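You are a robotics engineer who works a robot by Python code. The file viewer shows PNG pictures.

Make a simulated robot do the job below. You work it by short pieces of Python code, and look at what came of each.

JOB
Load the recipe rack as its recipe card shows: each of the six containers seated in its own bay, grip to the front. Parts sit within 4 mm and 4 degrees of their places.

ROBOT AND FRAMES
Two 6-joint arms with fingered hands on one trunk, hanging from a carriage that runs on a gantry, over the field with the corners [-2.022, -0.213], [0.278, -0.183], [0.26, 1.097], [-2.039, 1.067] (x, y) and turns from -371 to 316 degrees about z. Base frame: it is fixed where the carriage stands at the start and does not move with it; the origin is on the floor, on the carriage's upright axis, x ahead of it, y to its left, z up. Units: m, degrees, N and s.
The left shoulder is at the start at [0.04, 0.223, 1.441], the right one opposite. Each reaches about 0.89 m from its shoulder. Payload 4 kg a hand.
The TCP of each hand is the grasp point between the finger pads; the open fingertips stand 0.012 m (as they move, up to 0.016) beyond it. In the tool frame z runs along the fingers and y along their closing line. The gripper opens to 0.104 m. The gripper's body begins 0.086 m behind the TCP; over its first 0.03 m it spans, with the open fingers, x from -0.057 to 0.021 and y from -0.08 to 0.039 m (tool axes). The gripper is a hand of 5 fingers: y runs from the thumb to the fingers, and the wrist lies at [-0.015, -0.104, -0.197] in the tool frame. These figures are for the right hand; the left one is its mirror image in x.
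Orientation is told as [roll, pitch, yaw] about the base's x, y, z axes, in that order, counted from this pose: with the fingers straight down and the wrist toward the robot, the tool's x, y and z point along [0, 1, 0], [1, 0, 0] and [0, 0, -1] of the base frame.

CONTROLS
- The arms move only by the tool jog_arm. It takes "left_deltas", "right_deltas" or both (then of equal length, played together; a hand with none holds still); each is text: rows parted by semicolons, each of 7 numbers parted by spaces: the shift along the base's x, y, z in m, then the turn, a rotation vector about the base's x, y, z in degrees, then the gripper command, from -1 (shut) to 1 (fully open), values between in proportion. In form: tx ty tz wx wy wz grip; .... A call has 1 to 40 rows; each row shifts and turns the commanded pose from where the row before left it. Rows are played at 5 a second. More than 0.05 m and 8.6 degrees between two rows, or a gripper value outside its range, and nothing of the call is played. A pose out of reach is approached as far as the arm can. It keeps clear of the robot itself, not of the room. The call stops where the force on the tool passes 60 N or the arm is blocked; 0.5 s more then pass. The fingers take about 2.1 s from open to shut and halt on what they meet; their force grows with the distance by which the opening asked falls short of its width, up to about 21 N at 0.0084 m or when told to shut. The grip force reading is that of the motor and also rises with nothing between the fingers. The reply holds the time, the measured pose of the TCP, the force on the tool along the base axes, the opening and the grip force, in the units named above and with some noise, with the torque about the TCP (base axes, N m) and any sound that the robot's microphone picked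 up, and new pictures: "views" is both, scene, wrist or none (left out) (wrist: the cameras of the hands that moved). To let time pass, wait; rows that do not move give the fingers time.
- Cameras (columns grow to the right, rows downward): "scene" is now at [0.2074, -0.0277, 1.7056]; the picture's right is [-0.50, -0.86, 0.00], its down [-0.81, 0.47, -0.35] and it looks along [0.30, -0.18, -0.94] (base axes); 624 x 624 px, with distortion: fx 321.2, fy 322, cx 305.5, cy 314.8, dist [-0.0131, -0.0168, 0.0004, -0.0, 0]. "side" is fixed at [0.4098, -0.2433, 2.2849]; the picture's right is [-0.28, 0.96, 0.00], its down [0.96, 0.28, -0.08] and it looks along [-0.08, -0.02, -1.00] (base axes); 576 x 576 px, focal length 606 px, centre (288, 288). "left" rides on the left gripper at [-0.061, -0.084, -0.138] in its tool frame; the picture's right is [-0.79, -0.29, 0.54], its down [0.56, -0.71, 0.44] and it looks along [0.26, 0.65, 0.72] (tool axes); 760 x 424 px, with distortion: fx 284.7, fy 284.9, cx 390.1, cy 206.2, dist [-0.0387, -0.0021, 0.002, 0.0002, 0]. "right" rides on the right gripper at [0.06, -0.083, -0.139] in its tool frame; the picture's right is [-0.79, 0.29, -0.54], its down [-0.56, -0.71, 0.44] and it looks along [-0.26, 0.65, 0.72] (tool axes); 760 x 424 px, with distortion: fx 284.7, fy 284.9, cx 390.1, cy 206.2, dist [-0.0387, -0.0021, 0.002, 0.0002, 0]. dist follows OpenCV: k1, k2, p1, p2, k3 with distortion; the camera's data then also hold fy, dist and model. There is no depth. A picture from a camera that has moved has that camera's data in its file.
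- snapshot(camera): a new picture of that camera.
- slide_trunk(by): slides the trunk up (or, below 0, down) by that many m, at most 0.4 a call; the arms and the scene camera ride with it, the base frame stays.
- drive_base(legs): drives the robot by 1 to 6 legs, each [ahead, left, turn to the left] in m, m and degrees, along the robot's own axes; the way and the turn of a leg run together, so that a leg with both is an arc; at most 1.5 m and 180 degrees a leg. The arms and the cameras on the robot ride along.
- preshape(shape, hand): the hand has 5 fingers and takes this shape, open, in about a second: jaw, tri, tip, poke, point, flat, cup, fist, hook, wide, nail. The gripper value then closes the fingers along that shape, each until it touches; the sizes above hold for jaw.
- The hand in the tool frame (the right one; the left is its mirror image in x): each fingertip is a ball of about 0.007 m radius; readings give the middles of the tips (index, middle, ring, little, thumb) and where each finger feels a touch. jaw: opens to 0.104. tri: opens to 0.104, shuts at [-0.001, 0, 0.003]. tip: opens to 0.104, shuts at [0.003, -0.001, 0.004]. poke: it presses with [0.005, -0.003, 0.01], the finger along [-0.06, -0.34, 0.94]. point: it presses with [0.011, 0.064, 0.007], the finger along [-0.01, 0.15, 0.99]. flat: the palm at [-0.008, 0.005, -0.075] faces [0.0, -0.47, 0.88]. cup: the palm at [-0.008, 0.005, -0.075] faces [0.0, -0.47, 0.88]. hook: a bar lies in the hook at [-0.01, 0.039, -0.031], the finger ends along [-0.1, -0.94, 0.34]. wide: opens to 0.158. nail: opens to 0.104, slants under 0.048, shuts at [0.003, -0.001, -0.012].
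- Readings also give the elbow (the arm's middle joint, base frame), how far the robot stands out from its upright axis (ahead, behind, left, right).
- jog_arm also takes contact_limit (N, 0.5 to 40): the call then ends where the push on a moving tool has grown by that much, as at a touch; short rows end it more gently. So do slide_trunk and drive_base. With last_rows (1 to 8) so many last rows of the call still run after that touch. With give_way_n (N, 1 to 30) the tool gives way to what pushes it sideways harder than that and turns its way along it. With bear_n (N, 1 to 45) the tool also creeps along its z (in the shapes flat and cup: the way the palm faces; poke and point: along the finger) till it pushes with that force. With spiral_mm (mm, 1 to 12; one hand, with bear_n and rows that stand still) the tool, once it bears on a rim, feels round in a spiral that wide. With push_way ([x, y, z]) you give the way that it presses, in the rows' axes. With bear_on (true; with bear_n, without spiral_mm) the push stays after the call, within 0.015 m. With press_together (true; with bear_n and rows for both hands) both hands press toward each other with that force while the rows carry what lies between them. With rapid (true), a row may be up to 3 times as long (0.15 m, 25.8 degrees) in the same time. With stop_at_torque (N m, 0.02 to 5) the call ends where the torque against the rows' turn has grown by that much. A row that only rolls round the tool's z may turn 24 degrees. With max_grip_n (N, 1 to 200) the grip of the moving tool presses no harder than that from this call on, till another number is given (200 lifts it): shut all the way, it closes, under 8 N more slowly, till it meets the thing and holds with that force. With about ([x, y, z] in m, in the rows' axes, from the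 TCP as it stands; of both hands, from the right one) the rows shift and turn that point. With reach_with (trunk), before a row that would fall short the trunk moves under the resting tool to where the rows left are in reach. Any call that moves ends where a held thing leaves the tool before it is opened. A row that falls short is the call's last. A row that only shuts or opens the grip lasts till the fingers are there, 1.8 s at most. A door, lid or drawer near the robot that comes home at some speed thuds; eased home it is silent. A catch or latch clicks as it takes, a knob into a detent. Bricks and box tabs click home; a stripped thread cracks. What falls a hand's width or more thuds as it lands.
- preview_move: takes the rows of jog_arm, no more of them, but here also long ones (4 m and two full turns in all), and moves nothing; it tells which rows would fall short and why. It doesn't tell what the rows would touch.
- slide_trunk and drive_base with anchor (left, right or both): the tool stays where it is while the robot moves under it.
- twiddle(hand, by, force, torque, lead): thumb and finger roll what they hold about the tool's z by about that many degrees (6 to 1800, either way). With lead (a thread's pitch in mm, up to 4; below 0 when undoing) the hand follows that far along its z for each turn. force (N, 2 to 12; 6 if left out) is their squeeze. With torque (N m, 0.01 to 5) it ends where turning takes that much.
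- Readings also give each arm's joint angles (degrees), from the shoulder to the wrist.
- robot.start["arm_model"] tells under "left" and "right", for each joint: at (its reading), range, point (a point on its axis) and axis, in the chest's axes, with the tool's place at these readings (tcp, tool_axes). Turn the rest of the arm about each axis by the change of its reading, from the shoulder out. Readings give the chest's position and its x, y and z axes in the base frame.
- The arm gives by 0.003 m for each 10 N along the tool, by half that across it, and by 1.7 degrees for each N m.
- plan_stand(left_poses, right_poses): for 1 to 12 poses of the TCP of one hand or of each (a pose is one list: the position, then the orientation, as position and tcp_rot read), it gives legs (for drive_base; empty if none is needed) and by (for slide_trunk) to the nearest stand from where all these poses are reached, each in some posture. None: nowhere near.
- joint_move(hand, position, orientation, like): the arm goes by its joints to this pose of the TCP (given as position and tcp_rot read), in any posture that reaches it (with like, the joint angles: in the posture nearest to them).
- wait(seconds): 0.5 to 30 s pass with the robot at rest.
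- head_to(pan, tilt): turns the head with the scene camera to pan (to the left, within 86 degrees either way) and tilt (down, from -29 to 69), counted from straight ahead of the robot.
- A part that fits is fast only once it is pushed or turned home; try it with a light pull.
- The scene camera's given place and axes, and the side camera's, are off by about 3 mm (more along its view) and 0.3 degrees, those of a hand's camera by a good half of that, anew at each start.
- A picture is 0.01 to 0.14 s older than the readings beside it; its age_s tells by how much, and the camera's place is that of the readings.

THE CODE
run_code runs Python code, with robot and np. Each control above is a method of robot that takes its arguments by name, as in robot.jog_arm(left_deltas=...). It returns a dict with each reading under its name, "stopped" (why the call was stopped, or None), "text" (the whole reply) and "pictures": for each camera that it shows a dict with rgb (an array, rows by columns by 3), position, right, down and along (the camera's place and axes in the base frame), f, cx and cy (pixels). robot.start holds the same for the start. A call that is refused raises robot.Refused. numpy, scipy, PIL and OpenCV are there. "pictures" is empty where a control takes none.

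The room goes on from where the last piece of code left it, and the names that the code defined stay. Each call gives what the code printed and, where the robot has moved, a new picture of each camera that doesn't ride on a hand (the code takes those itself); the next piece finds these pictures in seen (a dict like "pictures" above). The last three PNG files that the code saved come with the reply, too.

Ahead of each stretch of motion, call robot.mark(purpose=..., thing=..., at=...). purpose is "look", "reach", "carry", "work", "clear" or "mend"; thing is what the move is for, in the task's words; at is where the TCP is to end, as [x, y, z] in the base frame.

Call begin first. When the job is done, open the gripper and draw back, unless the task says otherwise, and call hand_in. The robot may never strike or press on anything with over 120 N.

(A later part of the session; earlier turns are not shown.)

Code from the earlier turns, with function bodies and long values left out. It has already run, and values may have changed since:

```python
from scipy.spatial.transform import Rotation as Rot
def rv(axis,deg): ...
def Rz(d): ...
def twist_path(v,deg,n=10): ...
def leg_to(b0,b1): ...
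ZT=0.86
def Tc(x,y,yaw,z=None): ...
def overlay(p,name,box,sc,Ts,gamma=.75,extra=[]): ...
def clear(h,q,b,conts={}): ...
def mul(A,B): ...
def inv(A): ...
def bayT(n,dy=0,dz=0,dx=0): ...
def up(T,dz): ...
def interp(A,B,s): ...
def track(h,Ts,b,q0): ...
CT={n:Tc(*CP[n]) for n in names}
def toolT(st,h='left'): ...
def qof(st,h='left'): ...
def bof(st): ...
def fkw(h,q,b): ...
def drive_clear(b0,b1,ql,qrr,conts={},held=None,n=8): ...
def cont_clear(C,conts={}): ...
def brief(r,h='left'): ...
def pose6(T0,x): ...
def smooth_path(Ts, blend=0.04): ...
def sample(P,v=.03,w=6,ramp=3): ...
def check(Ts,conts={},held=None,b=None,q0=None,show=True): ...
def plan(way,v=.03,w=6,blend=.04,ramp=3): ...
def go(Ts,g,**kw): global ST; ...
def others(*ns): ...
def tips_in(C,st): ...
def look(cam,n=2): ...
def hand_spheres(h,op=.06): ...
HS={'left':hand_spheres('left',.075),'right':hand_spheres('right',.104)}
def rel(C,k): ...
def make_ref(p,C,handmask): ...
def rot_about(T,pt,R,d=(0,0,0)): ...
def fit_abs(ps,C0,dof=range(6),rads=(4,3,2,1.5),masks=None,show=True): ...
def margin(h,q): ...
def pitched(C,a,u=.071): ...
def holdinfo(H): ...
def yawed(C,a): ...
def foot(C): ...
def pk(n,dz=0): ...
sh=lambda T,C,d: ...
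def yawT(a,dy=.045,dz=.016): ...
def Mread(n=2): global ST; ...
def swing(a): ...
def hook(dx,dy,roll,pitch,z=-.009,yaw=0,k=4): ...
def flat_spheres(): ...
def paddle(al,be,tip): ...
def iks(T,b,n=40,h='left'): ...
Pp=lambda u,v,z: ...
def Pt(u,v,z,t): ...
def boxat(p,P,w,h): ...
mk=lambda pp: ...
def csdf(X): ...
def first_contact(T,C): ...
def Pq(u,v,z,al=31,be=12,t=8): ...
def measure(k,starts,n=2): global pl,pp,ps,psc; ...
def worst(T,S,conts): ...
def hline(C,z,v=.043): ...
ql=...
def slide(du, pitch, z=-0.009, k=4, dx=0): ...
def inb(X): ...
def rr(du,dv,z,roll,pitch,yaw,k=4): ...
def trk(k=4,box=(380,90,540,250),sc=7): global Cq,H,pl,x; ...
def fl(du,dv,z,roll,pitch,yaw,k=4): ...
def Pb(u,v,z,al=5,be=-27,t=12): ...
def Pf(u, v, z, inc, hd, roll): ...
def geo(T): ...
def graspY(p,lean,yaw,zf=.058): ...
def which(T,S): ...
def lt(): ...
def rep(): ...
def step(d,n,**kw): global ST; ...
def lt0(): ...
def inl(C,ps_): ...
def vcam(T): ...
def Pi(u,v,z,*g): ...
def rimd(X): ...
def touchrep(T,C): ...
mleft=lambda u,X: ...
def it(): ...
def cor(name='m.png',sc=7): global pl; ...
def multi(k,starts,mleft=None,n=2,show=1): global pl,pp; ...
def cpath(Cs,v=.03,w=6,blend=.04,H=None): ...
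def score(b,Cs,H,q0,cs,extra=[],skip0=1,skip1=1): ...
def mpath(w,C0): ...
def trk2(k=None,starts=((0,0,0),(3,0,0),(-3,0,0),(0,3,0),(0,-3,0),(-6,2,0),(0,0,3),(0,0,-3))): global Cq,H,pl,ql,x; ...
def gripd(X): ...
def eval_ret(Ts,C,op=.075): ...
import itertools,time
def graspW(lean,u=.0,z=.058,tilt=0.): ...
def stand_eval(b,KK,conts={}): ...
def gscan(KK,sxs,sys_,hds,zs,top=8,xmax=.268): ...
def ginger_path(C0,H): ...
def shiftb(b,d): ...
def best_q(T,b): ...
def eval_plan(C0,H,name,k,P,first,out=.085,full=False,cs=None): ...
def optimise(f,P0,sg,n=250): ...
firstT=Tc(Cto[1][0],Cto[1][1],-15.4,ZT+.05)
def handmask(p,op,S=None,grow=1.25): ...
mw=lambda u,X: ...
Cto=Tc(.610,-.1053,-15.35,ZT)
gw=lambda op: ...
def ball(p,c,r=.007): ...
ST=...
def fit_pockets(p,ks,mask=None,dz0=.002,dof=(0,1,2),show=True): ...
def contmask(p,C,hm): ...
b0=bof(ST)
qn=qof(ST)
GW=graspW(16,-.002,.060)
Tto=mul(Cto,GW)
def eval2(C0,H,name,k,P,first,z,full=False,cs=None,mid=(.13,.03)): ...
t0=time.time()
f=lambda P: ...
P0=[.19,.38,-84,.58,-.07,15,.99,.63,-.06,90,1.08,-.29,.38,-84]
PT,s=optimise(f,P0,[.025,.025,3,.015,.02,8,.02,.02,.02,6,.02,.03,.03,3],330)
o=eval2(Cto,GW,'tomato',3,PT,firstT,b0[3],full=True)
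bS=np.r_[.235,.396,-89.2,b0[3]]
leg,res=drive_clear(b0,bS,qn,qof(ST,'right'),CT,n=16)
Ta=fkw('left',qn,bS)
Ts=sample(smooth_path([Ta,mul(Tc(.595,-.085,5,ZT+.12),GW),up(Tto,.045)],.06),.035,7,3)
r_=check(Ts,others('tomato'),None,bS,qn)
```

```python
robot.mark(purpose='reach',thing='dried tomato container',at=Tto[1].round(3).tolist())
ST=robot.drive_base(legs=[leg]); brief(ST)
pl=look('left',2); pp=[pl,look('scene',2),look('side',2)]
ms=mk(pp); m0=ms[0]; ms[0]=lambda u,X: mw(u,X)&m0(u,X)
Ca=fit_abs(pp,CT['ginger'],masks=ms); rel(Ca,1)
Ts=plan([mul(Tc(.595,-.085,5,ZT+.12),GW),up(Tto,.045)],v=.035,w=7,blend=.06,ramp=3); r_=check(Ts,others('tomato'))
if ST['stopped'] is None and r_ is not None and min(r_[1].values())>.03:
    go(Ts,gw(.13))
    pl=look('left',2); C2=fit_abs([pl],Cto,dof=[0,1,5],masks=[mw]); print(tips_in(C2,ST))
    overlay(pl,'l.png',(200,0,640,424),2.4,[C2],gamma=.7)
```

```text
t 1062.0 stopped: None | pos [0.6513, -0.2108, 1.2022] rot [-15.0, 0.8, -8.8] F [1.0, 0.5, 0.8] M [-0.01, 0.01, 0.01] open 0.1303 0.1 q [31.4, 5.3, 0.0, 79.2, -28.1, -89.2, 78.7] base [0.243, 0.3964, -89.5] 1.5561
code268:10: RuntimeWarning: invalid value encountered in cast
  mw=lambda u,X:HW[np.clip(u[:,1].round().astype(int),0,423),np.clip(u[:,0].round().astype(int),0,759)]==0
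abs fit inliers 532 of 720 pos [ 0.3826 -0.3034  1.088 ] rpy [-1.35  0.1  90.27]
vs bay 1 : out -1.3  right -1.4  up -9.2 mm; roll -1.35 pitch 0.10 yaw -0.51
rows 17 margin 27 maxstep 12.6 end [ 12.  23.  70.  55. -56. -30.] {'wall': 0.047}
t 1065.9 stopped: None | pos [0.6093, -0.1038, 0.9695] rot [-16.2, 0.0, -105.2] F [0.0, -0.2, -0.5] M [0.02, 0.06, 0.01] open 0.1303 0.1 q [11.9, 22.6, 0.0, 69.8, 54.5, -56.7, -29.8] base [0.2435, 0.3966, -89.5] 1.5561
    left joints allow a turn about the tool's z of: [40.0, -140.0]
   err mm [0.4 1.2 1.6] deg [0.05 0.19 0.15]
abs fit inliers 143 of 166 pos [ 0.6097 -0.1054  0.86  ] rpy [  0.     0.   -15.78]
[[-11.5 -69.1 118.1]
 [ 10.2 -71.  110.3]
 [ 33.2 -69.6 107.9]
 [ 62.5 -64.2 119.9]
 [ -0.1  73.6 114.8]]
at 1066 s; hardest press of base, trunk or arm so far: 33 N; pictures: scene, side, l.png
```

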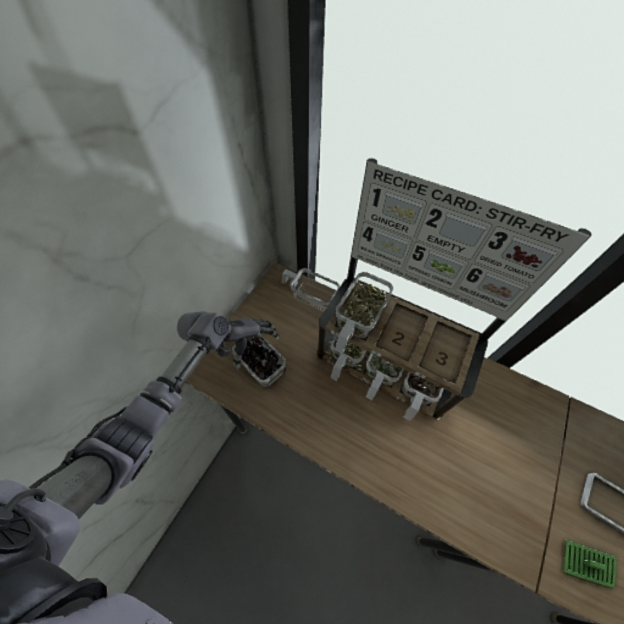

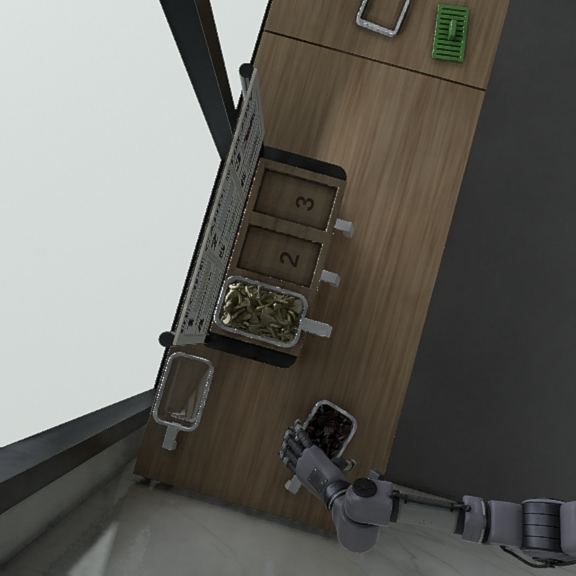

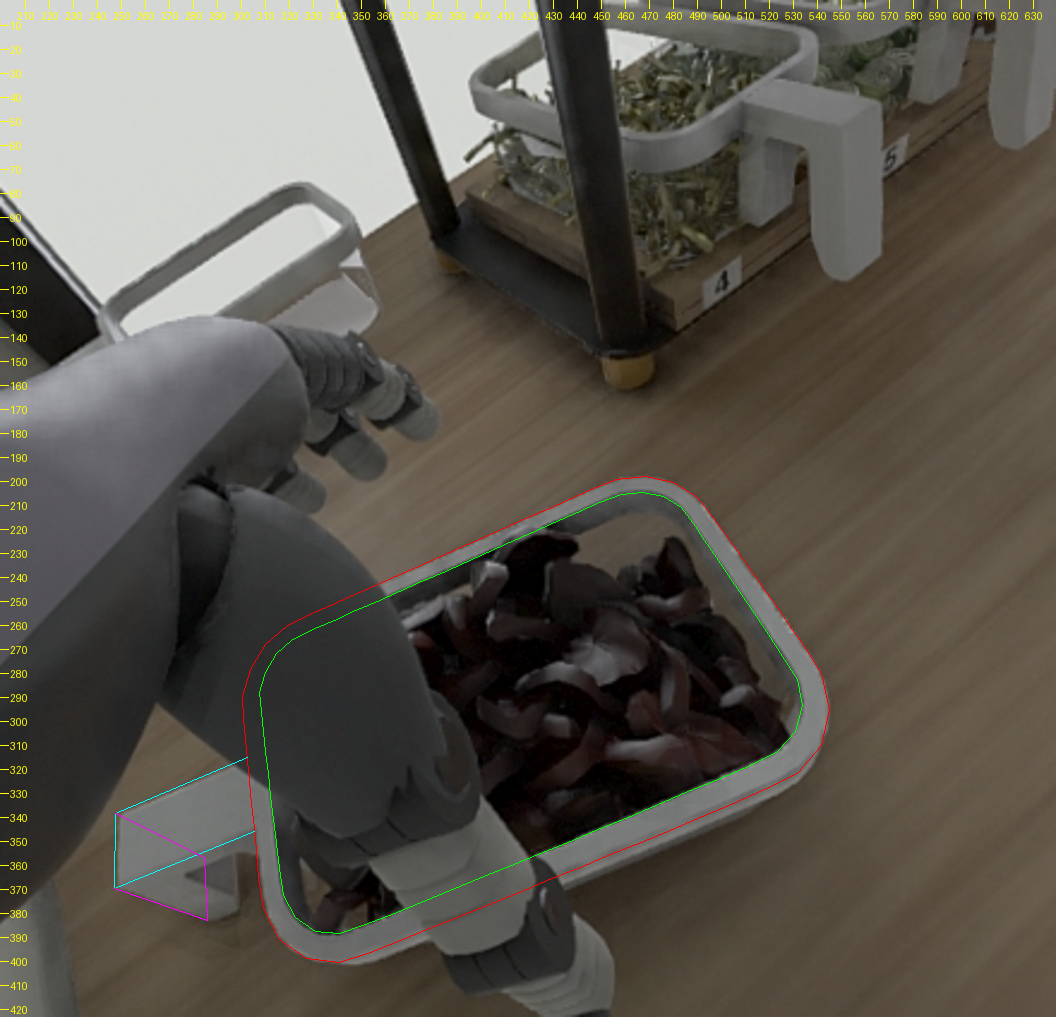

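```python
Cg=interp(Cto,C2,.7); GW=graspW(16,.0,.058); Tto=mul(Cg,GW)
Ts=plan([up(Tto,.03),Tto],v=.014,w=3,blend=.01,ramp=1); n=len(Ts)
go(Ts,np.linspace(gw(.13),gw(.124),n))
print(tips_in(Cg,ST))
T=toolT(ST); d=Tto[1]-T[1]
Ts=[(T[0],T[1]+d*min(1,(i+1)/2)+[0,0,.0015*np.clip((i-3)/3,0,1)]) for i in range(10)]
go(Ts,np.r_[np.linspace(gw(.120),gw(.098),5),[-1]*5])
pl=look('left',2); HW=handmask(pl,.104); Cq=fit_abs([pl],Cg,masks=[mw]); print(tips_in(Cq,ST))
overlay(pl,'l.png',(200,0,640,424),2.4,[Cq],gamma=.7)
```

```text
t 1068.0 stopped: None | pos [0.6091, -0.1059, 0.9206] rot [-15.6, 0.1, -105.8] F [-0.3, 0.5, 0.3] M [0.0, 0.01, 0.01] open 0.1247 0.0 q [17.6, 20.1, 0.0, 54.1, 57.4, -51.5, -41.4] base [0.2435, 0.3966, -89.5] 1.5561
    left joints allow a turn about the tool's z of: [20.0, -120.0]
   err mm [-1.5 -0.3 -0.3] deg [-0.01 -0.41 -0.15]
[[-11.7 -69.5  67.2]
 [  9.7 -70.   59.7]
 [ 31.2 -69.7  58. ]
 [ 61.1 -64.9  69.2]
 [  0.1  69.   64.5]]
t 1071.3 stopped: None | pos [0.6123, -0.1053, 0.9223] rot [-15.6, 0.6, -105.9] F [1.9, 1.7, 1.5] M [0.26, -0.07, -0.06] open 0.1018 20.5 q [17.7, 20.3, 0.0, 54.4, 57.0, -52.1, -40.9] base [0.2435, 0.3965, -89.5] 1.5572
    left_mean force: [0.8, 1.44, 1.45]
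    left_touch: [[-0.0117, 0.0548, -0.0067], [0.0088, 0.0546, 0.0013], [0.0328, 0.0526, -0.0195], [0.056, 0.0525, -0.0269], [-0.0007, -0.0478, -0.0099]]
    right_mean force: [-0.12, 0.08, -0.06]
    left joints allow a turn about the tool's z of: [20.0, -120.0]
   err mm [ 1.7  0.3 -0.1] deg [ 0.48 -0.14 -0.1 ]
abs fit inliers 97 of 126 pos [ 0.6091 -0.1108  0.8584] rpy [ -3.68  -1.09 -13.5 ]
[[-10.2 -58.1  61.1]
 [  8.6 -57.6  54.9]
 [ 30.3 -58.2  51.1]
 [ 60.8 -60.3  64.6]
 [  3.8  56.1  66.4]]
at 1071 s; hardest press of base, trunk or arm so far: 33 N; pictures: scene, side, l.png
```

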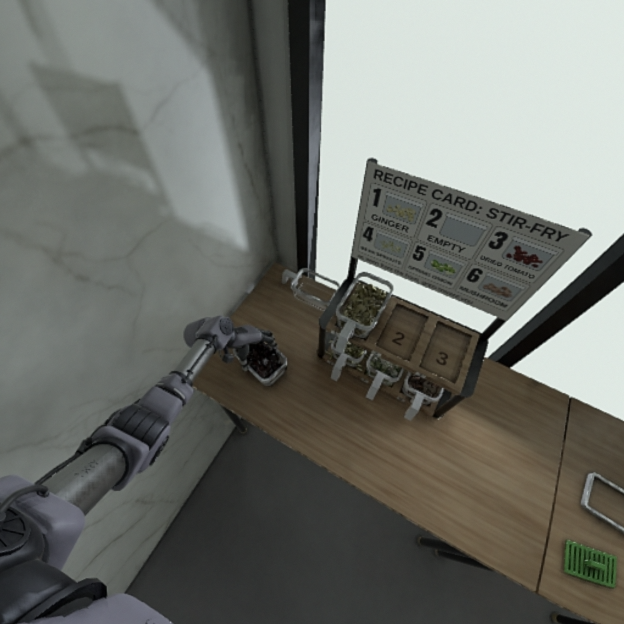

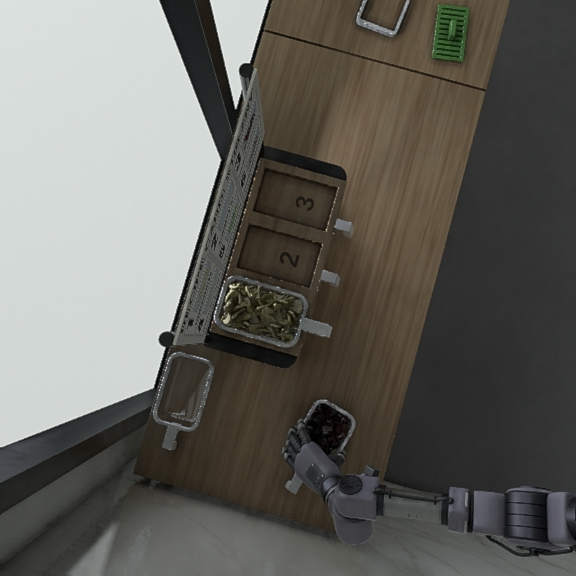

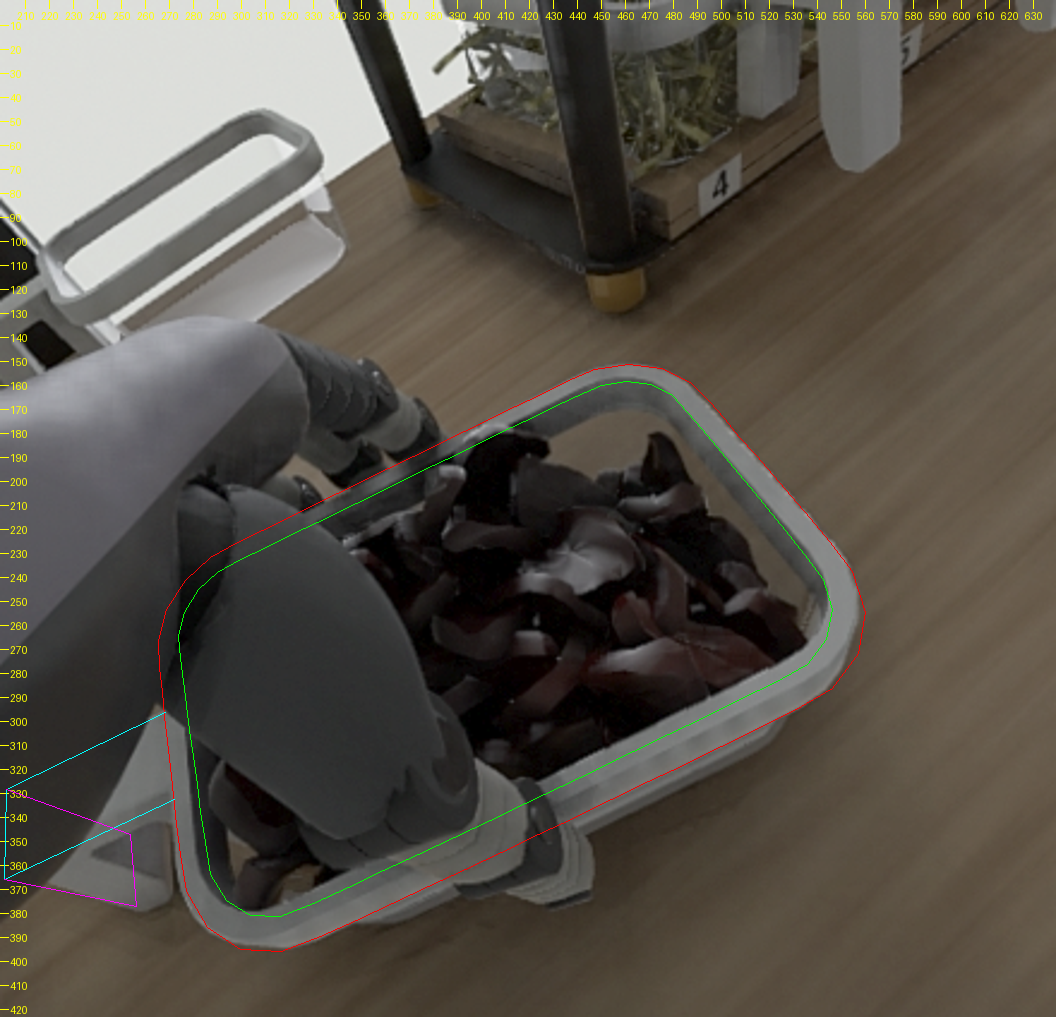

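```python
def mfit(C0,dof=range(6),ds=((0,0,0,0,0,0),(0,0,0,0,0,2),(0,0,0,0,0,3),(0,-.002,0,0,0,2),(0,.002,0,0,0,2),(0,0,0,0,0,-2),(0,0,0,0,-1.5,2)),n=2,new=True):
    global pl,pp,ms
    if new: pl=look('left',n); pp=[pl,look('scene',n),look('side',n)]
    ms=mk(pp); m0=ms[0]; ms[0]=lambda u,X: mw(np.nan_to_num(u),X)&m0(u,X); out=[]
    for d in ds:
        C=fit_abs(pp,pose6(C0,np.r_[d[:3],np.radians(d[3:])]),dof=dof,masks=ms,show=False); out.append((inl(C,pp),C))
    out.sort(key=lambda o:-o[0])
    for s_,C in out[:3]: print(s_,C[1].round(4),Rot.from_matrix(C[0]).as_euler('xyz',degrees=True).round(2))
    return out[0][1]
Cq=mfit(Cg); print(tips_in(Cq,ST))
overlay(pl,'l.png',(200,100,640,424),2.6,[Cq],gamma=.7)
```

```text
520 [ 0.6092 -0.108   0.8588] [  0.05   0.39 -13.66]
518 [ 0.6091 -0.1079  0.8588] [  0.07   0.6  -13.66]
515 [ 0.6089 -0.108   0.8586] [ -0.04   0.78 -13.68]
[[-11.2 -56.8  64.1]
 [  7.8 -56.7  58.3]
 [ 29.6 -57.4  55.2]
 [ 59.7 -58.5  69.5]
 [  2.6  57.6  62.3]]
at 1071 s; hardest press of base, trunk or arm so far: 33 N; pictures: l.png
```

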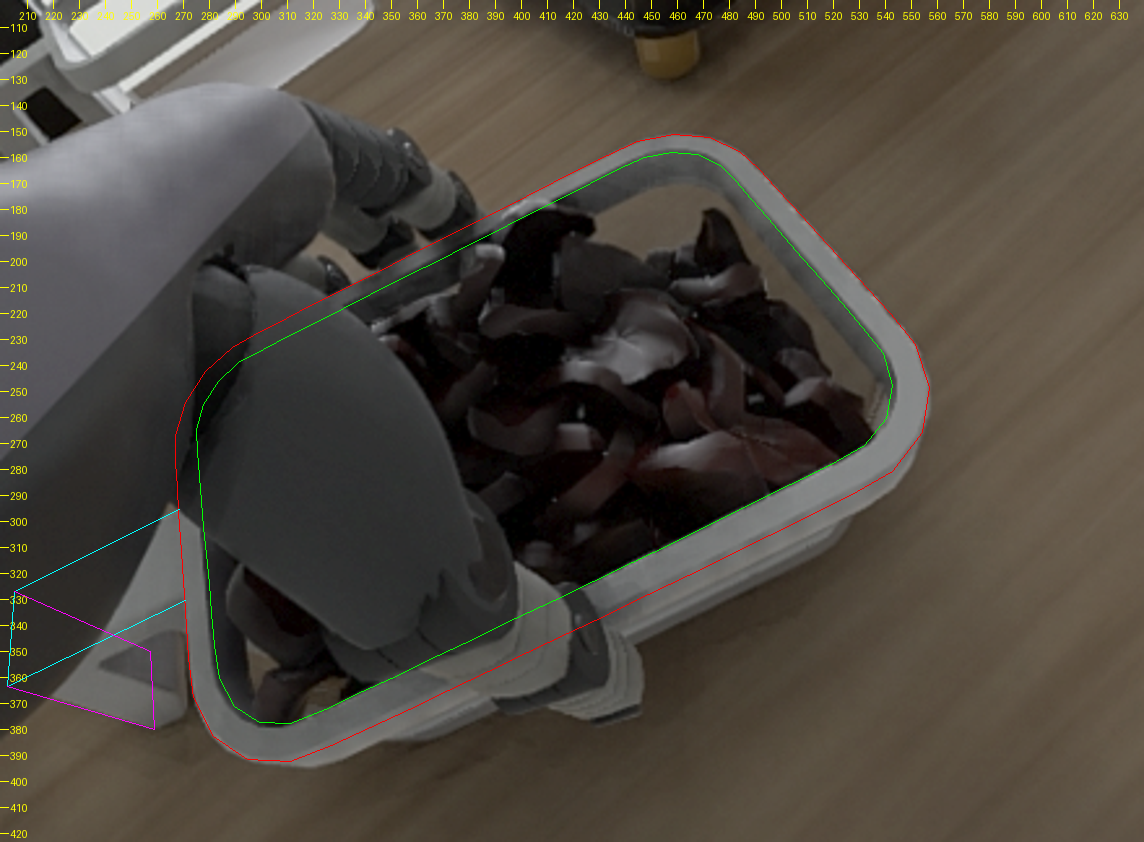

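```python
H=mul(inv(Cq),toolT(ST)); ref=make_ref(pl,Cq,HW); x=np.zeros(6); print(len(ref['idx']))
HS['left']=hand_spheres('left',.104); b0=bof(ST)
robot.mark(purpose='carry',thing='dried tomato container',at=mul(bayT(3,0,-.007),H)[1].round(3).tolist())
Ts=plan([mul(Tc(Cq[1][0]-.003,Cq[1][1]+.004,-12,ZT+.045),H)],v=.014,w=3,ramp=2); r_=check(Ts,others('tomato'),H)
go(Ts,-1); trk2()
overlay(pl,'l.png',(200,100,640,424),2.6,[Cq],gamma=.7)
```

```text
174
rows 6 margin 41 maxstep 4.6 end [ 10.  22.  72.  52. -56. -27.] {'wall': 0.045, 'table': 0.05, 'c:wall': 0.066, 'c:table': 0.002}
t 1073.0 stopped: None | pos [0.6081, -0.1009, 0.969] rot [-15.4, 0.3, -103.8] F [0.4, -0.2, -3.3] M [0.05, 0.03, 0.03] open 0.1021 21.6 q [10.5, 22.2, 0.0, 72.0, 52.3, -55.8, -27.1] base [0.2435, 0.3965, -89.5] 1.5571
    left_touch: [[-0.0108, 0.055, -0.0064], [0.0101, 0.0547, 0.0001], [0.0312, 0.0533, -0.0028], [0.0553, 0.052, -0.0248], [-0.001, -0.0473, -0.0091]]
    left joints allow a turn about the tool's z of: [40.0, -140.0]
   err mm [-0.7  0.2  0.5] deg [-0.21  0.25  0.44]
track: inliers 165 of 174 slip mm [-0.6 -0.  -0.5] deg [0.1  3.36 0.47]
p -0.7 yaw -87.5 lean -11.8 [0.0021 0.005  0.0645]
[ 0.6011 -0.1049  0.9047] [ -0.2   3.6 -11.2]
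at 1074 s; hardest press of base, trunk or arm so far: 33 N; pictures: scene, side, l.png
```

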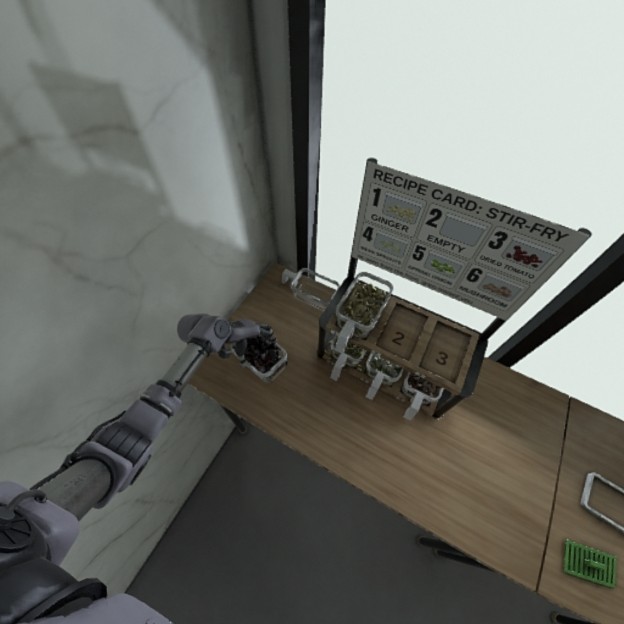

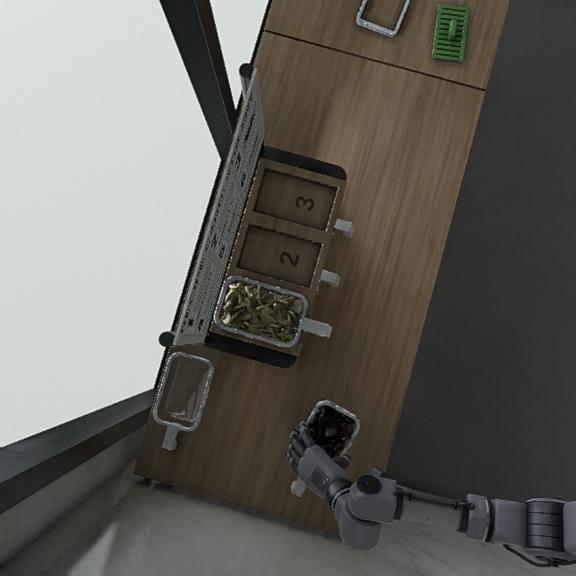

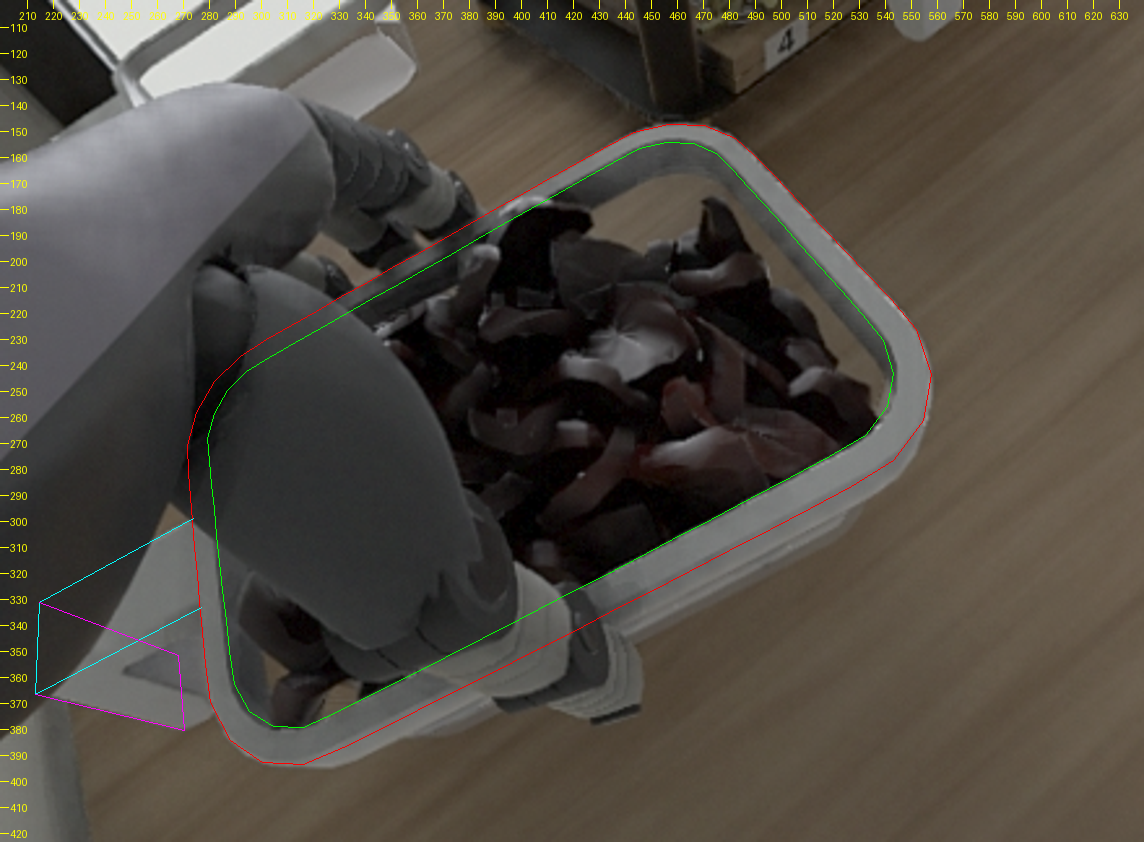

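```python
t0=time.time(); first=Tc(Cq[1][0]-.003,Cq[1][1]+.01,-9,Cq[1][2]+.03)
P0=PT.copy(); P0[:3]=b0[:3]
f=lambda P:eval2(Cq,H,'tomato',3,P,first,b0[3]); print(f(P0))
PT2,s=optimise(f,P0,[0,0,0,.015,.02,8,.02,.015,.015,5,.02,.025,.025,3],150)
o=eval2(Cq,H,'tomato',3,PT2,first,b0[3],full=True); print(PT2.round(3),o[0],o[1],{k:round(v,3) for k,v in o[2].items() if v<.08},o[8][0][1]); print(o[3][::2].round()); print(o[4].round()); print(time.time()-t0)
```

```text
45.62609160836919
[  0.239   0.395 -89.5     0.532  -0.053  14.572   0.96    0.684  -0.046  64.258   1.043  -0.392   0.311 -81.326] 48.44757482243983 24.687786818147373 {'wall': 0.034, 'c:wall': 0.05, 'i:rack': 0.043, 'd:rack': 0.066, 'd:wall': 0.05, 'd:mush': 0.079, 'd:ginger': 0.032, 'wall0': 0.052} [ 0.1115 -0.0626  1.0431]
[[ 10.  22.  72.  52. -56. -27.]
 [  1.  20.  91.  36. -57.  -7.]
 [ -8.  10. 105.   8. -58.  23.]
 [ -9.  14. 108.  -4. -65.  50.]
 [ -7.  20. 109.  -8. -76.  69.]]
[[ -2.  20. 107. -10. -81.  72.]
 [  5.  18. 103. -13. -85.  73.]
 [ 16.  15.  95. -17. -90.  74.]
 [ 27.  12.  82. -22. -90.  76.]
 [ 36.   9.  66. -25. -83.  78.]
 [ 43.   7.  53. -27. -77.  81.]
 [ 48.   7.  44. -29. -73.  83.]
 [ 48.   7.  41. -29. -70.  85.]]
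31.655333280563354
at 1074 s; hardest press of base, trunk or arm so far: 33 N; pictures: none, as the robot has not moved
```

```python
for P in ([*b0[:3],.57,-.06,12,.97,.655,-.045,68,1.05,-.36,.315,-82],[*b0[:3],.58,-.06,12,.97,.66,-.045,70,1.05,-.36,.315,-80],[*b0[:3],.58,-.06,12,.97,.66,-.04,72,1.05,-.36,.32,-82]):
    P=np.array(P); o=eval2(Cq,H,'tomato',3,P,first,b0[3],full=True); print(round(o[0],1),round(o[1],1),{k:round(v,3) for k,v in o[2].items() if v<.08},o[8][0][1].round(3),o[4][-1].round())
```

```text
46.6 22.6 {'wall': 0.064, 'i:rack': 0.04, 'd:rack': 0.063, 'd:ginger': 0.03, 'wall0': 0.052} [ 0.11  -0.067  1.05 ] [ 45.   4.  45. -31. -74.  86.]
35.5 23.6 {'wall': 0.06, 'c:wall': 0.077, 'i:rack': 0.018, 'd:wall': 0.077, 'd:ginger': 0.041, 'wall0': 0.052} [ 0.128 -0.05   1.05 ] [ 48.   2.  41. -33. -72.  87.]
46.4 22.5 {'wall': 0.061, 'c:wall': 0.079, 'i:rack': 0.048, 'd:rack': 0.074, 'd:wall': 0.079, 'd:ginger': 0.039, 'wall0': 0.052} [ 0.115 -0.057  1.05 ] [ 47.   4.  43. -31. -73.  87.]
at 1074 s; hardest press of base, trunk or arm so far: 33 N; pictures: none, as the robot has not moved
```

```python
Ts=cpath([Cq,first,Tc(.58,-.06,12,.97),Tc(.66,-.04,72,1.05)],.03,6,.07,H); r_=check(Ts,others('tomato'),H)
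r=go(Ts,-1); trk2()
if r['stopped'] is None and ql>.6 and np.abs(np.degrees(x[3:])).max()<7:
    b0=bof(ST); b2=np.r_[-.352,.32,-82,b0[3]]; leg,res=drive_clear(b0,b2,qof(ST),qof(ST,'right'),others('tomato'),H,n=24); print(b2,{k:v for k,v in res.items() if v<.15})
    if min(v for k,v in res.items() if k!='xmax')>.028:
        ST=robot.drive_base(legs=[leg]); brief(ST); trk2(3)
overlay(pl,'l.png',(0,0,760,424),1.6,[Cq],gamma=.7,extra=[pk(3,.002)])
```

```text
rows 17 margin 31 maxstep 10.5 end [ -4.  13. 110. -18. -84.  75.] {'wall': 0.058, 'c:wall': 0.073, 'c:table': 0.05}
t 1082.0 stopped: None | pos [0.6546, -0.0362, 1.1152] rot [-11.8, 0.4, -20.8] F [-0.1, -0.4, -3.3] M [-0.03, 0.02, 0.01] open 0.1014 20.9 q [-3.6, 12.6, 0.0, 109.8, -18.6, -83.8, 74.1] base [0.2435, 0.3965, -89.5] 1.5571
    left_touch: [[-0.0105, 0.055, -0.0078], [0.0095, 0.0543, 0.0013], [0.0313, 0.0531, -0.0009], [0.0566, 0.0531, -0.0171], [-0.0006, -0.049, -0.0089]]
    left joints allow a turn about the tool's z of: [190.0, -50.0]
   err mm [-1.3  0.2  0.7] deg [-0.08 -0.3  -0.27]
track: inliers 149 of 174 slip mm [-1.1  0.5 -2. ] deg [ 1.14  7.37 -0.27]
p 0.3 yaw -88.2 lean -7.7 [0.0026 0.0052 0.0662]
[ 0.6562 -0.0445  1.0493] [ 0.9  4.1 71. ]
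at 1083 s; hardest press of base, trunk or arm so far: 33 N; pictures: scene, side, l.png
```

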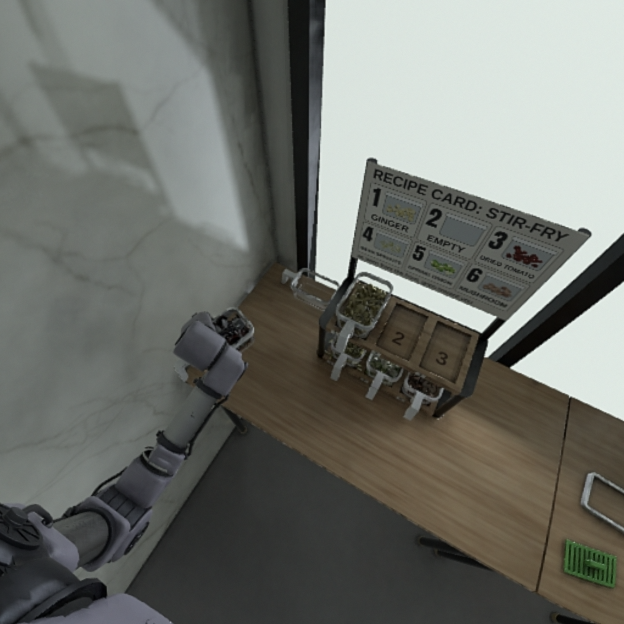

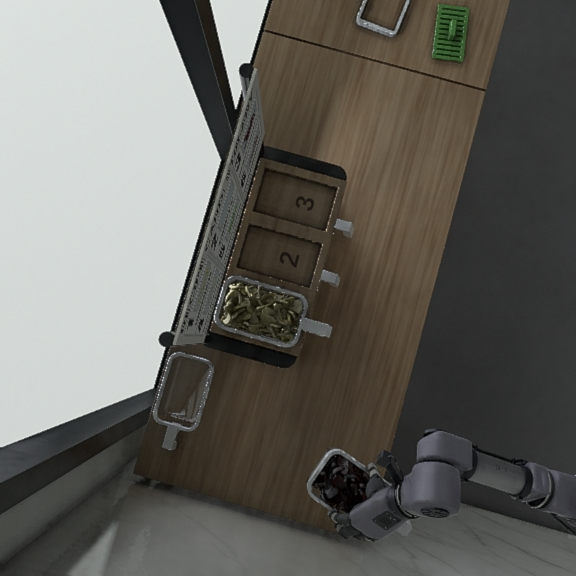

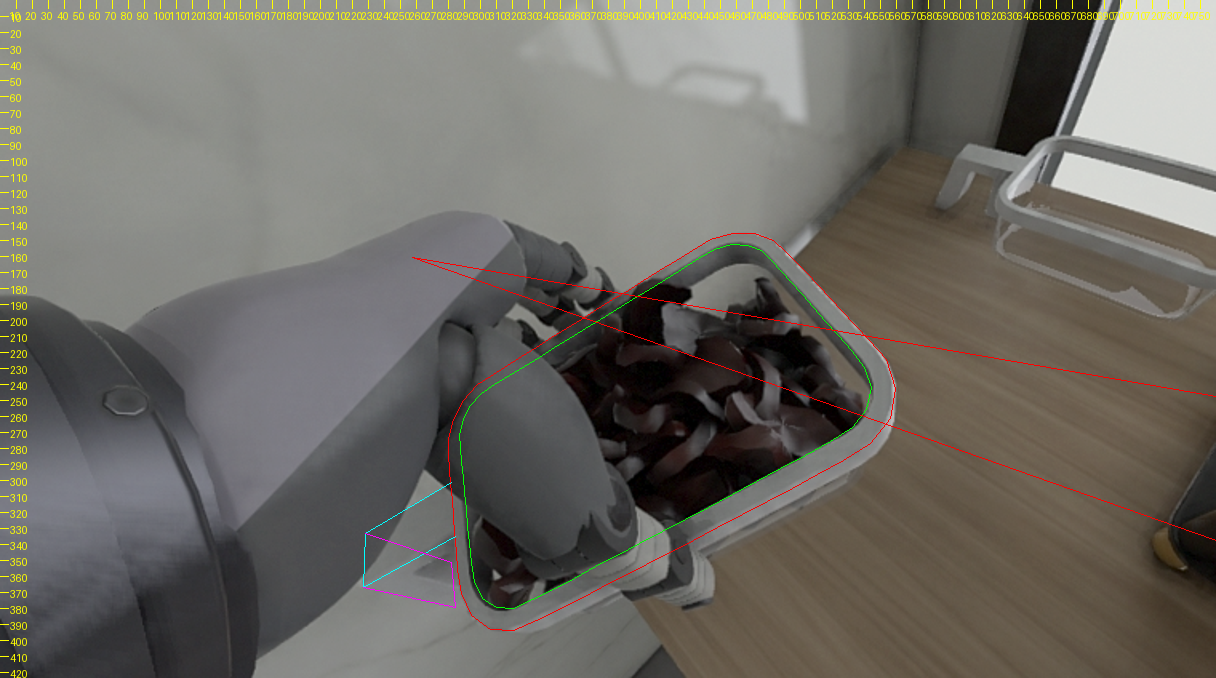

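```python
trk2(); print(tips_in(Cq,ST))
for lean_extra in (0,-3,-6):
    Hh=mul((rv([0,1,0],lean_extra),np.zeros(3)),H); Hh=rot_about(H,np.array([0,0,.068]),rv([0,1,0],lean_extra))
    holdinfo(Hh); print(worst(mul(bayT(3,0,.01),Hh),HS['left'],others('tomato')),which(mul(bayT(3,0,.01),Hh),HS['left']))
    b2=np.r_[-.352,.32,-82,b0[3]]; q=track('left',[mul(bayT(3,d,z),Hh) for d,z in((.24,-.04),(.13,.03),(.06,.02),(0,.01),(0,-.007))],b2,qof(ST)); print(q.round() if q is not None else None)
```

```text
track: inliers 151 of 174 slip mm [-1.3  1.  -2.1] deg [ 1.38  8.47 -0.28]
p 0.5 yaw -88.2 lean -6.6 [0.0027 0.0047 0.0665]
[ 0.655  -0.0455  1.0491] [ 1.1  5.2 71. ]
[[-10.  -55.7  66.6]
 [ 10.7 -54.8  63.8]
 [ 31.8 -54.6  62.5]
 [ 57.9 -53.8  80. ]
 [  4.2  59.7  63.8]]
p 0.5 yaw -88.2 lean -6.6 [0.0027 0.0047 0.0665]
{'rack': 0.021} (21, -2)
[[  5.  11. 102. -25. -94.  79.]
 [ 26.   7.  85. -30. -97.  73.]
 [ 38.   4.  65. -32. -88.  78.]
 [ 51.   3.  39. -35. -77.  85.]
 [ 51.   3.  35. -35. -75.  87.]]
p 0.4 yaw -88.2 lean -3.6 [0.0028 0.0047 0.0666]
{'rack': 0.014} (14, -2)
[[  6.  11. 100. -26. -96.  77.]
 [ 28.   6.  83. -31. -98.  72.]
 [ 40.   4.  61. -33. -90.  77.]
 [ 54.   3.  33. -35. -78.  85.]
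 [ 54.   3.  29. -36. -75.  87.]]
p 0.3 yaw -88.2 lean -0.6 [0.0029 0.0047 0.0668]
{'rack': 0.007} (7, -2)
[[   8.   10.   98.  -27.  -98.   75.]
 [  30.    6.   80.  -32. -100.   70.]
 [  42.    4.   58.  -33.  -91.   76.]
 [  58.    3.   26.  -36.  -77.   85.]
 [  59.    3.   20.  -37.  -74.   88.]]
at 1087 s; hardest press of base, trunk or arm so far: 33 N; pictures: none, as the robot has not moved
```

```python
b0=bof(ST); b2=np.r_[-.352,.305,-82,b0[3]]; leg,res=drive_clear(b0,b2,qof(ST),qof(ST,'right'),others('tomato'),H,n=24); print(b2,{k:v for k,v in res.items() if v<.15})
if min(v for k,v in res.items() if k!='xmax')>.024:
    ST=robot.drive_base(legs=[leg]); brief(ST); trk2(3); print(tips_in(Cq,ST))
    Ts=plan([mul(bayT(3,.17,.032),H),mul(bayT(3,.07,.028),H)],v=.025,w=5,blend=.05,ramp=2); r_=check(Ts,others('tomato'),H)
overlay(pl,'l.png',(0,0,760,424),1.6,[Cq],gamma=.7)
```

```text
[ -0.352    0.305  -82.       1.5571] {'l:rack': 0.113, 'l:wall': 0.064, 'l:ginger': 0.079, 'c:rack': 0.057, 'c:wall': 0.081, 'c:sprouts': 0.091, 'c:onion': 0.088, 'c:mush': 0.086, 'c:ginger': 0.025}
t 1095.2 stopped: None | pos [0.1201, -0.0723, 1.1148] rot [-11.9, 0.3, -13.7] F [0.6, -0.1, -3.0] M [0.0, 0.04, 0.0] open 0.1014 21.0 q [-3.7, 12.6, 0.0, 109.8, -18.6, -83.8, 74.0] base [-0.3524, 0.3039, -82.1] 1.5555
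    left_touch: [[-0.0109, 0.0542, -0.006], [0.0102, 0.0533, 0.0022], [0.0316, 0.0535, 0.0012], -, [-0.0003, -0.0492, -0.0092]]
track: inliers 144 of 174 slip mm [-1.2  1.  -2. ] deg [ 1.61  8.82 -0.53]
p 0.8 yaw -88.2 lean -6.4 [0.0049 0.0023 0.0659]
vs bay 3 : out 222.3  right 25.7  up -47.6 mm; roll 1.24 pitch 5.48 yaw -12.61
[[295.0, 49.4, -53.1], [166.8, 78.1, -40.5], [277.8, -26.7, -54.8], [149.6, 2.0, -42.1]]
[[ -7.8 -56.7  65. ]
 [ 12.8 -57.2  63.5]
 [ 33.9 -57.   62.2]
 [ 60.4 -55.7  79.9]
 [  6.4  57.3  63. ]]
rows 10 margin 16 maxstep 6.3 end [ 33.   5.  74. -31. -93.  75.] {'c:rack': 0.022}
at 1096 s; hardest press of base, trunk or arm so far: 33 N; pictures: scene, side, l.png
```

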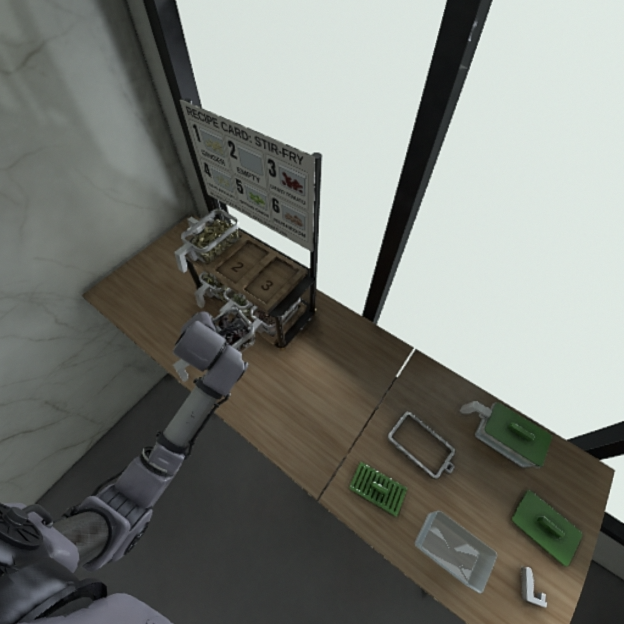

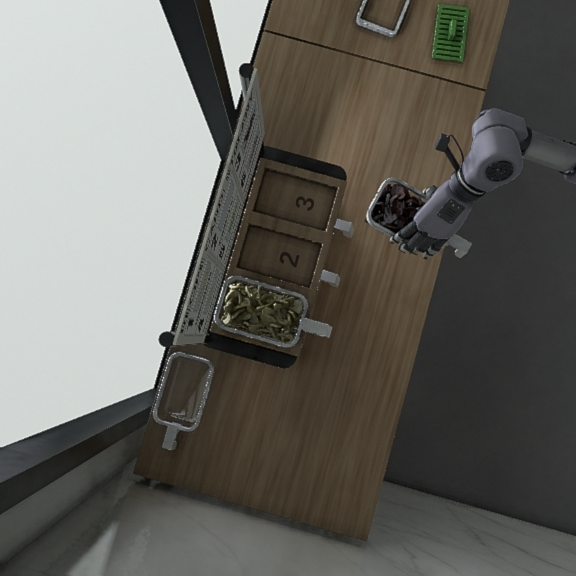

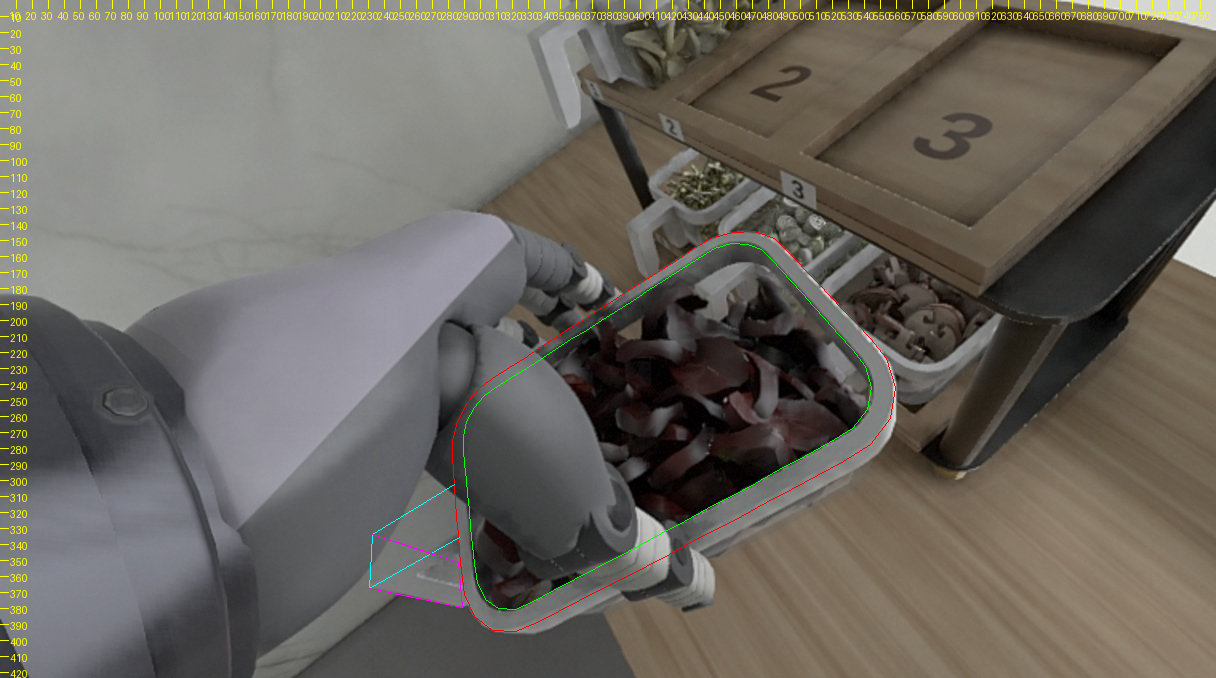

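```python
Ca=mfit(Cq,ds=((0,0,0,0,0,0),(0,0,0,-1,0,0),(0,0,0,1,1,0))); rel(Ca,3); rel(Cq,3)
cm=contmask(pl,Cq,HW); fit_pockets(pl,(2,3),cm); fit_pockets(pl,(2,3),cm,dof=(0,1)); fit_pockets(pp[2],(2,3),dof=(0,1)); fit_pockets(pp[1],(2,3),dof=(0,1))
H=mul(inv(Ca),toolT(ST)); ref=make_ref(pl,Ca,HW); x=np.zeros(6); Cq=Ca
Ts=plan([mul(pitched(bayT(3,.185,.026),4),H),mul(pitched(bayT(3,.06,.022),3),H),mul(pitched(bayT(3,0.001,.011),1),H)],v=.024,w=4,blend=.045,ramp=3); r_=check(Ts,others('tomato'),H)
print([cont_clear(mul(T,inv(H)))['rack'] for T in Ts])
```

```text
515 [ 0.119  -0.0825  1.0495] [ 0.96  4.51 78.33]
514 [ 0.1189 -0.0826  1.0495] [ 1.02  4.59 78.31]
512 [ 0.119  -0.0825  1.0496] [ 0.99  4.48 78.31]
vs bay 3 : out 223.2  right 25.3  up -47.7 mm; roll 0.96 pitch 4.51 yaw -12.46
vs bay 3 : out 222.3  right 25.7  up -47.6 mm; roll 1.24 pitch 5.48 yaw -12.61
pocket offset out 3.0 right 0.7 up 6.5 inliers 138 of 153
pocket offset out -1.0 right -1.2 up 2.0 inliers 80 of 94
pocket offset out -0.4 right -0.1 up 2.0 inliers 198 of 200
pocket offset out 0.1 right 0.5 up 2.0 inliers 160 of 188
rows 15 margin 17 maxstep 7.7 end [ 44.   4.  52. -33. -81.  82.] {'rack': 0.03, 'c:rack': 0.009}
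[0.054, 0.051, 0.044, 0.036, 0.031, 0.032, 0.032, 0.03, 0.028, 0.025, 0.022, 0.017, 0.014, 0.01, 0.009]
at 1103 s; hardest press of base, trunk or arm so far: 33 N; pictures: none, as the robot has not moved
```

```python
Ts=plan([mul(pitched(bayT(3,.185,.027),4),H),mul(pitched(bayT(3,.06,.024),3),H),mul(pitched(bayT(3,0.001,.012),.6),H)],v=.024,w=4,blend=.045,ramp=3); r_=check(Ts,others('tomato'),H)
go(Ts,-1); trk2(3)
Ca=mfit(Cq,ds=((0,0,0,0,0,0),)); rel(Ca,3)
cm=contmask(pl,Cq,HW); fit_pockets(pl,(2,3),cm,dof=(0,1),dz0=.003)
overlay(pl,'l.png',(260,100,700,424),2.6,[Cq],gamma=.7,extra=[pk(3,.003),foot(Cq)])
```

```text
rows 15 margin 17 maxstep 7.9 end [ 44.   4.  51. -33. -81.  82.] {'rack': 0.029, 'c:rack': 0.009}
t 1111.5 stopped: None | pos [0.144, -0.2989, 1.175] rot [-7.8, -0.2, -1.0] F [-0.5, 0.2, -3.8] M [-0.01, 0.04, 0.02] open 0.1018 20.7 q [44.7, 3.5, 0.0, 50.7, -32.9, -81.5, 82.3] base [-0.3524, 0.3039, -82.1] 1.5554
    left_touch: [[-0.0113, 0.0537, -0.0066], [0.0097, 0.0548, 0.0009], [0.0317, 0.0531, 0.0], -, [-0.0008, -0.0489, -0.0085]]
    left joints allow a turn about the tool's z of: [140.0, -30.0]
   err mm [-1.2 -0.3 -0.8] deg [0.17 0.32 0.21]
track: inliers 148 of 155 slip mm [-0.1  0.  -0.3] deg [-0.18  0.09  0.  ]
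p 0.3 yaw -88.1 lean -7.2 [0.0035 0.0033 0.0665]
vs bay 3 : out 2.2  right 0.2  up 11.3 mm; roll 0.13 pitch 0.62 yaw 0.09
[[68.2, 39.3, 10.7], [-63.8, 39.1, 12.1], [68.3, -38.7, 10.5], [-63.7, -38.9, 11.9]]
535 [ 0.1474 -0.3029  1.1083] [ 0.05  0.4  90.85]
vs bay 3 : out 2.4  right 0.0  up 11.0 mm; roll 0.05 pitch 0.40 yaw 0.06
pocket offset out 0.5 right 0.9 up 3.0 inliers 18 of 24
at 1116 s; hardest press of base, trunk or arm so far: 33 N; pictures: scene, side, l.png
```

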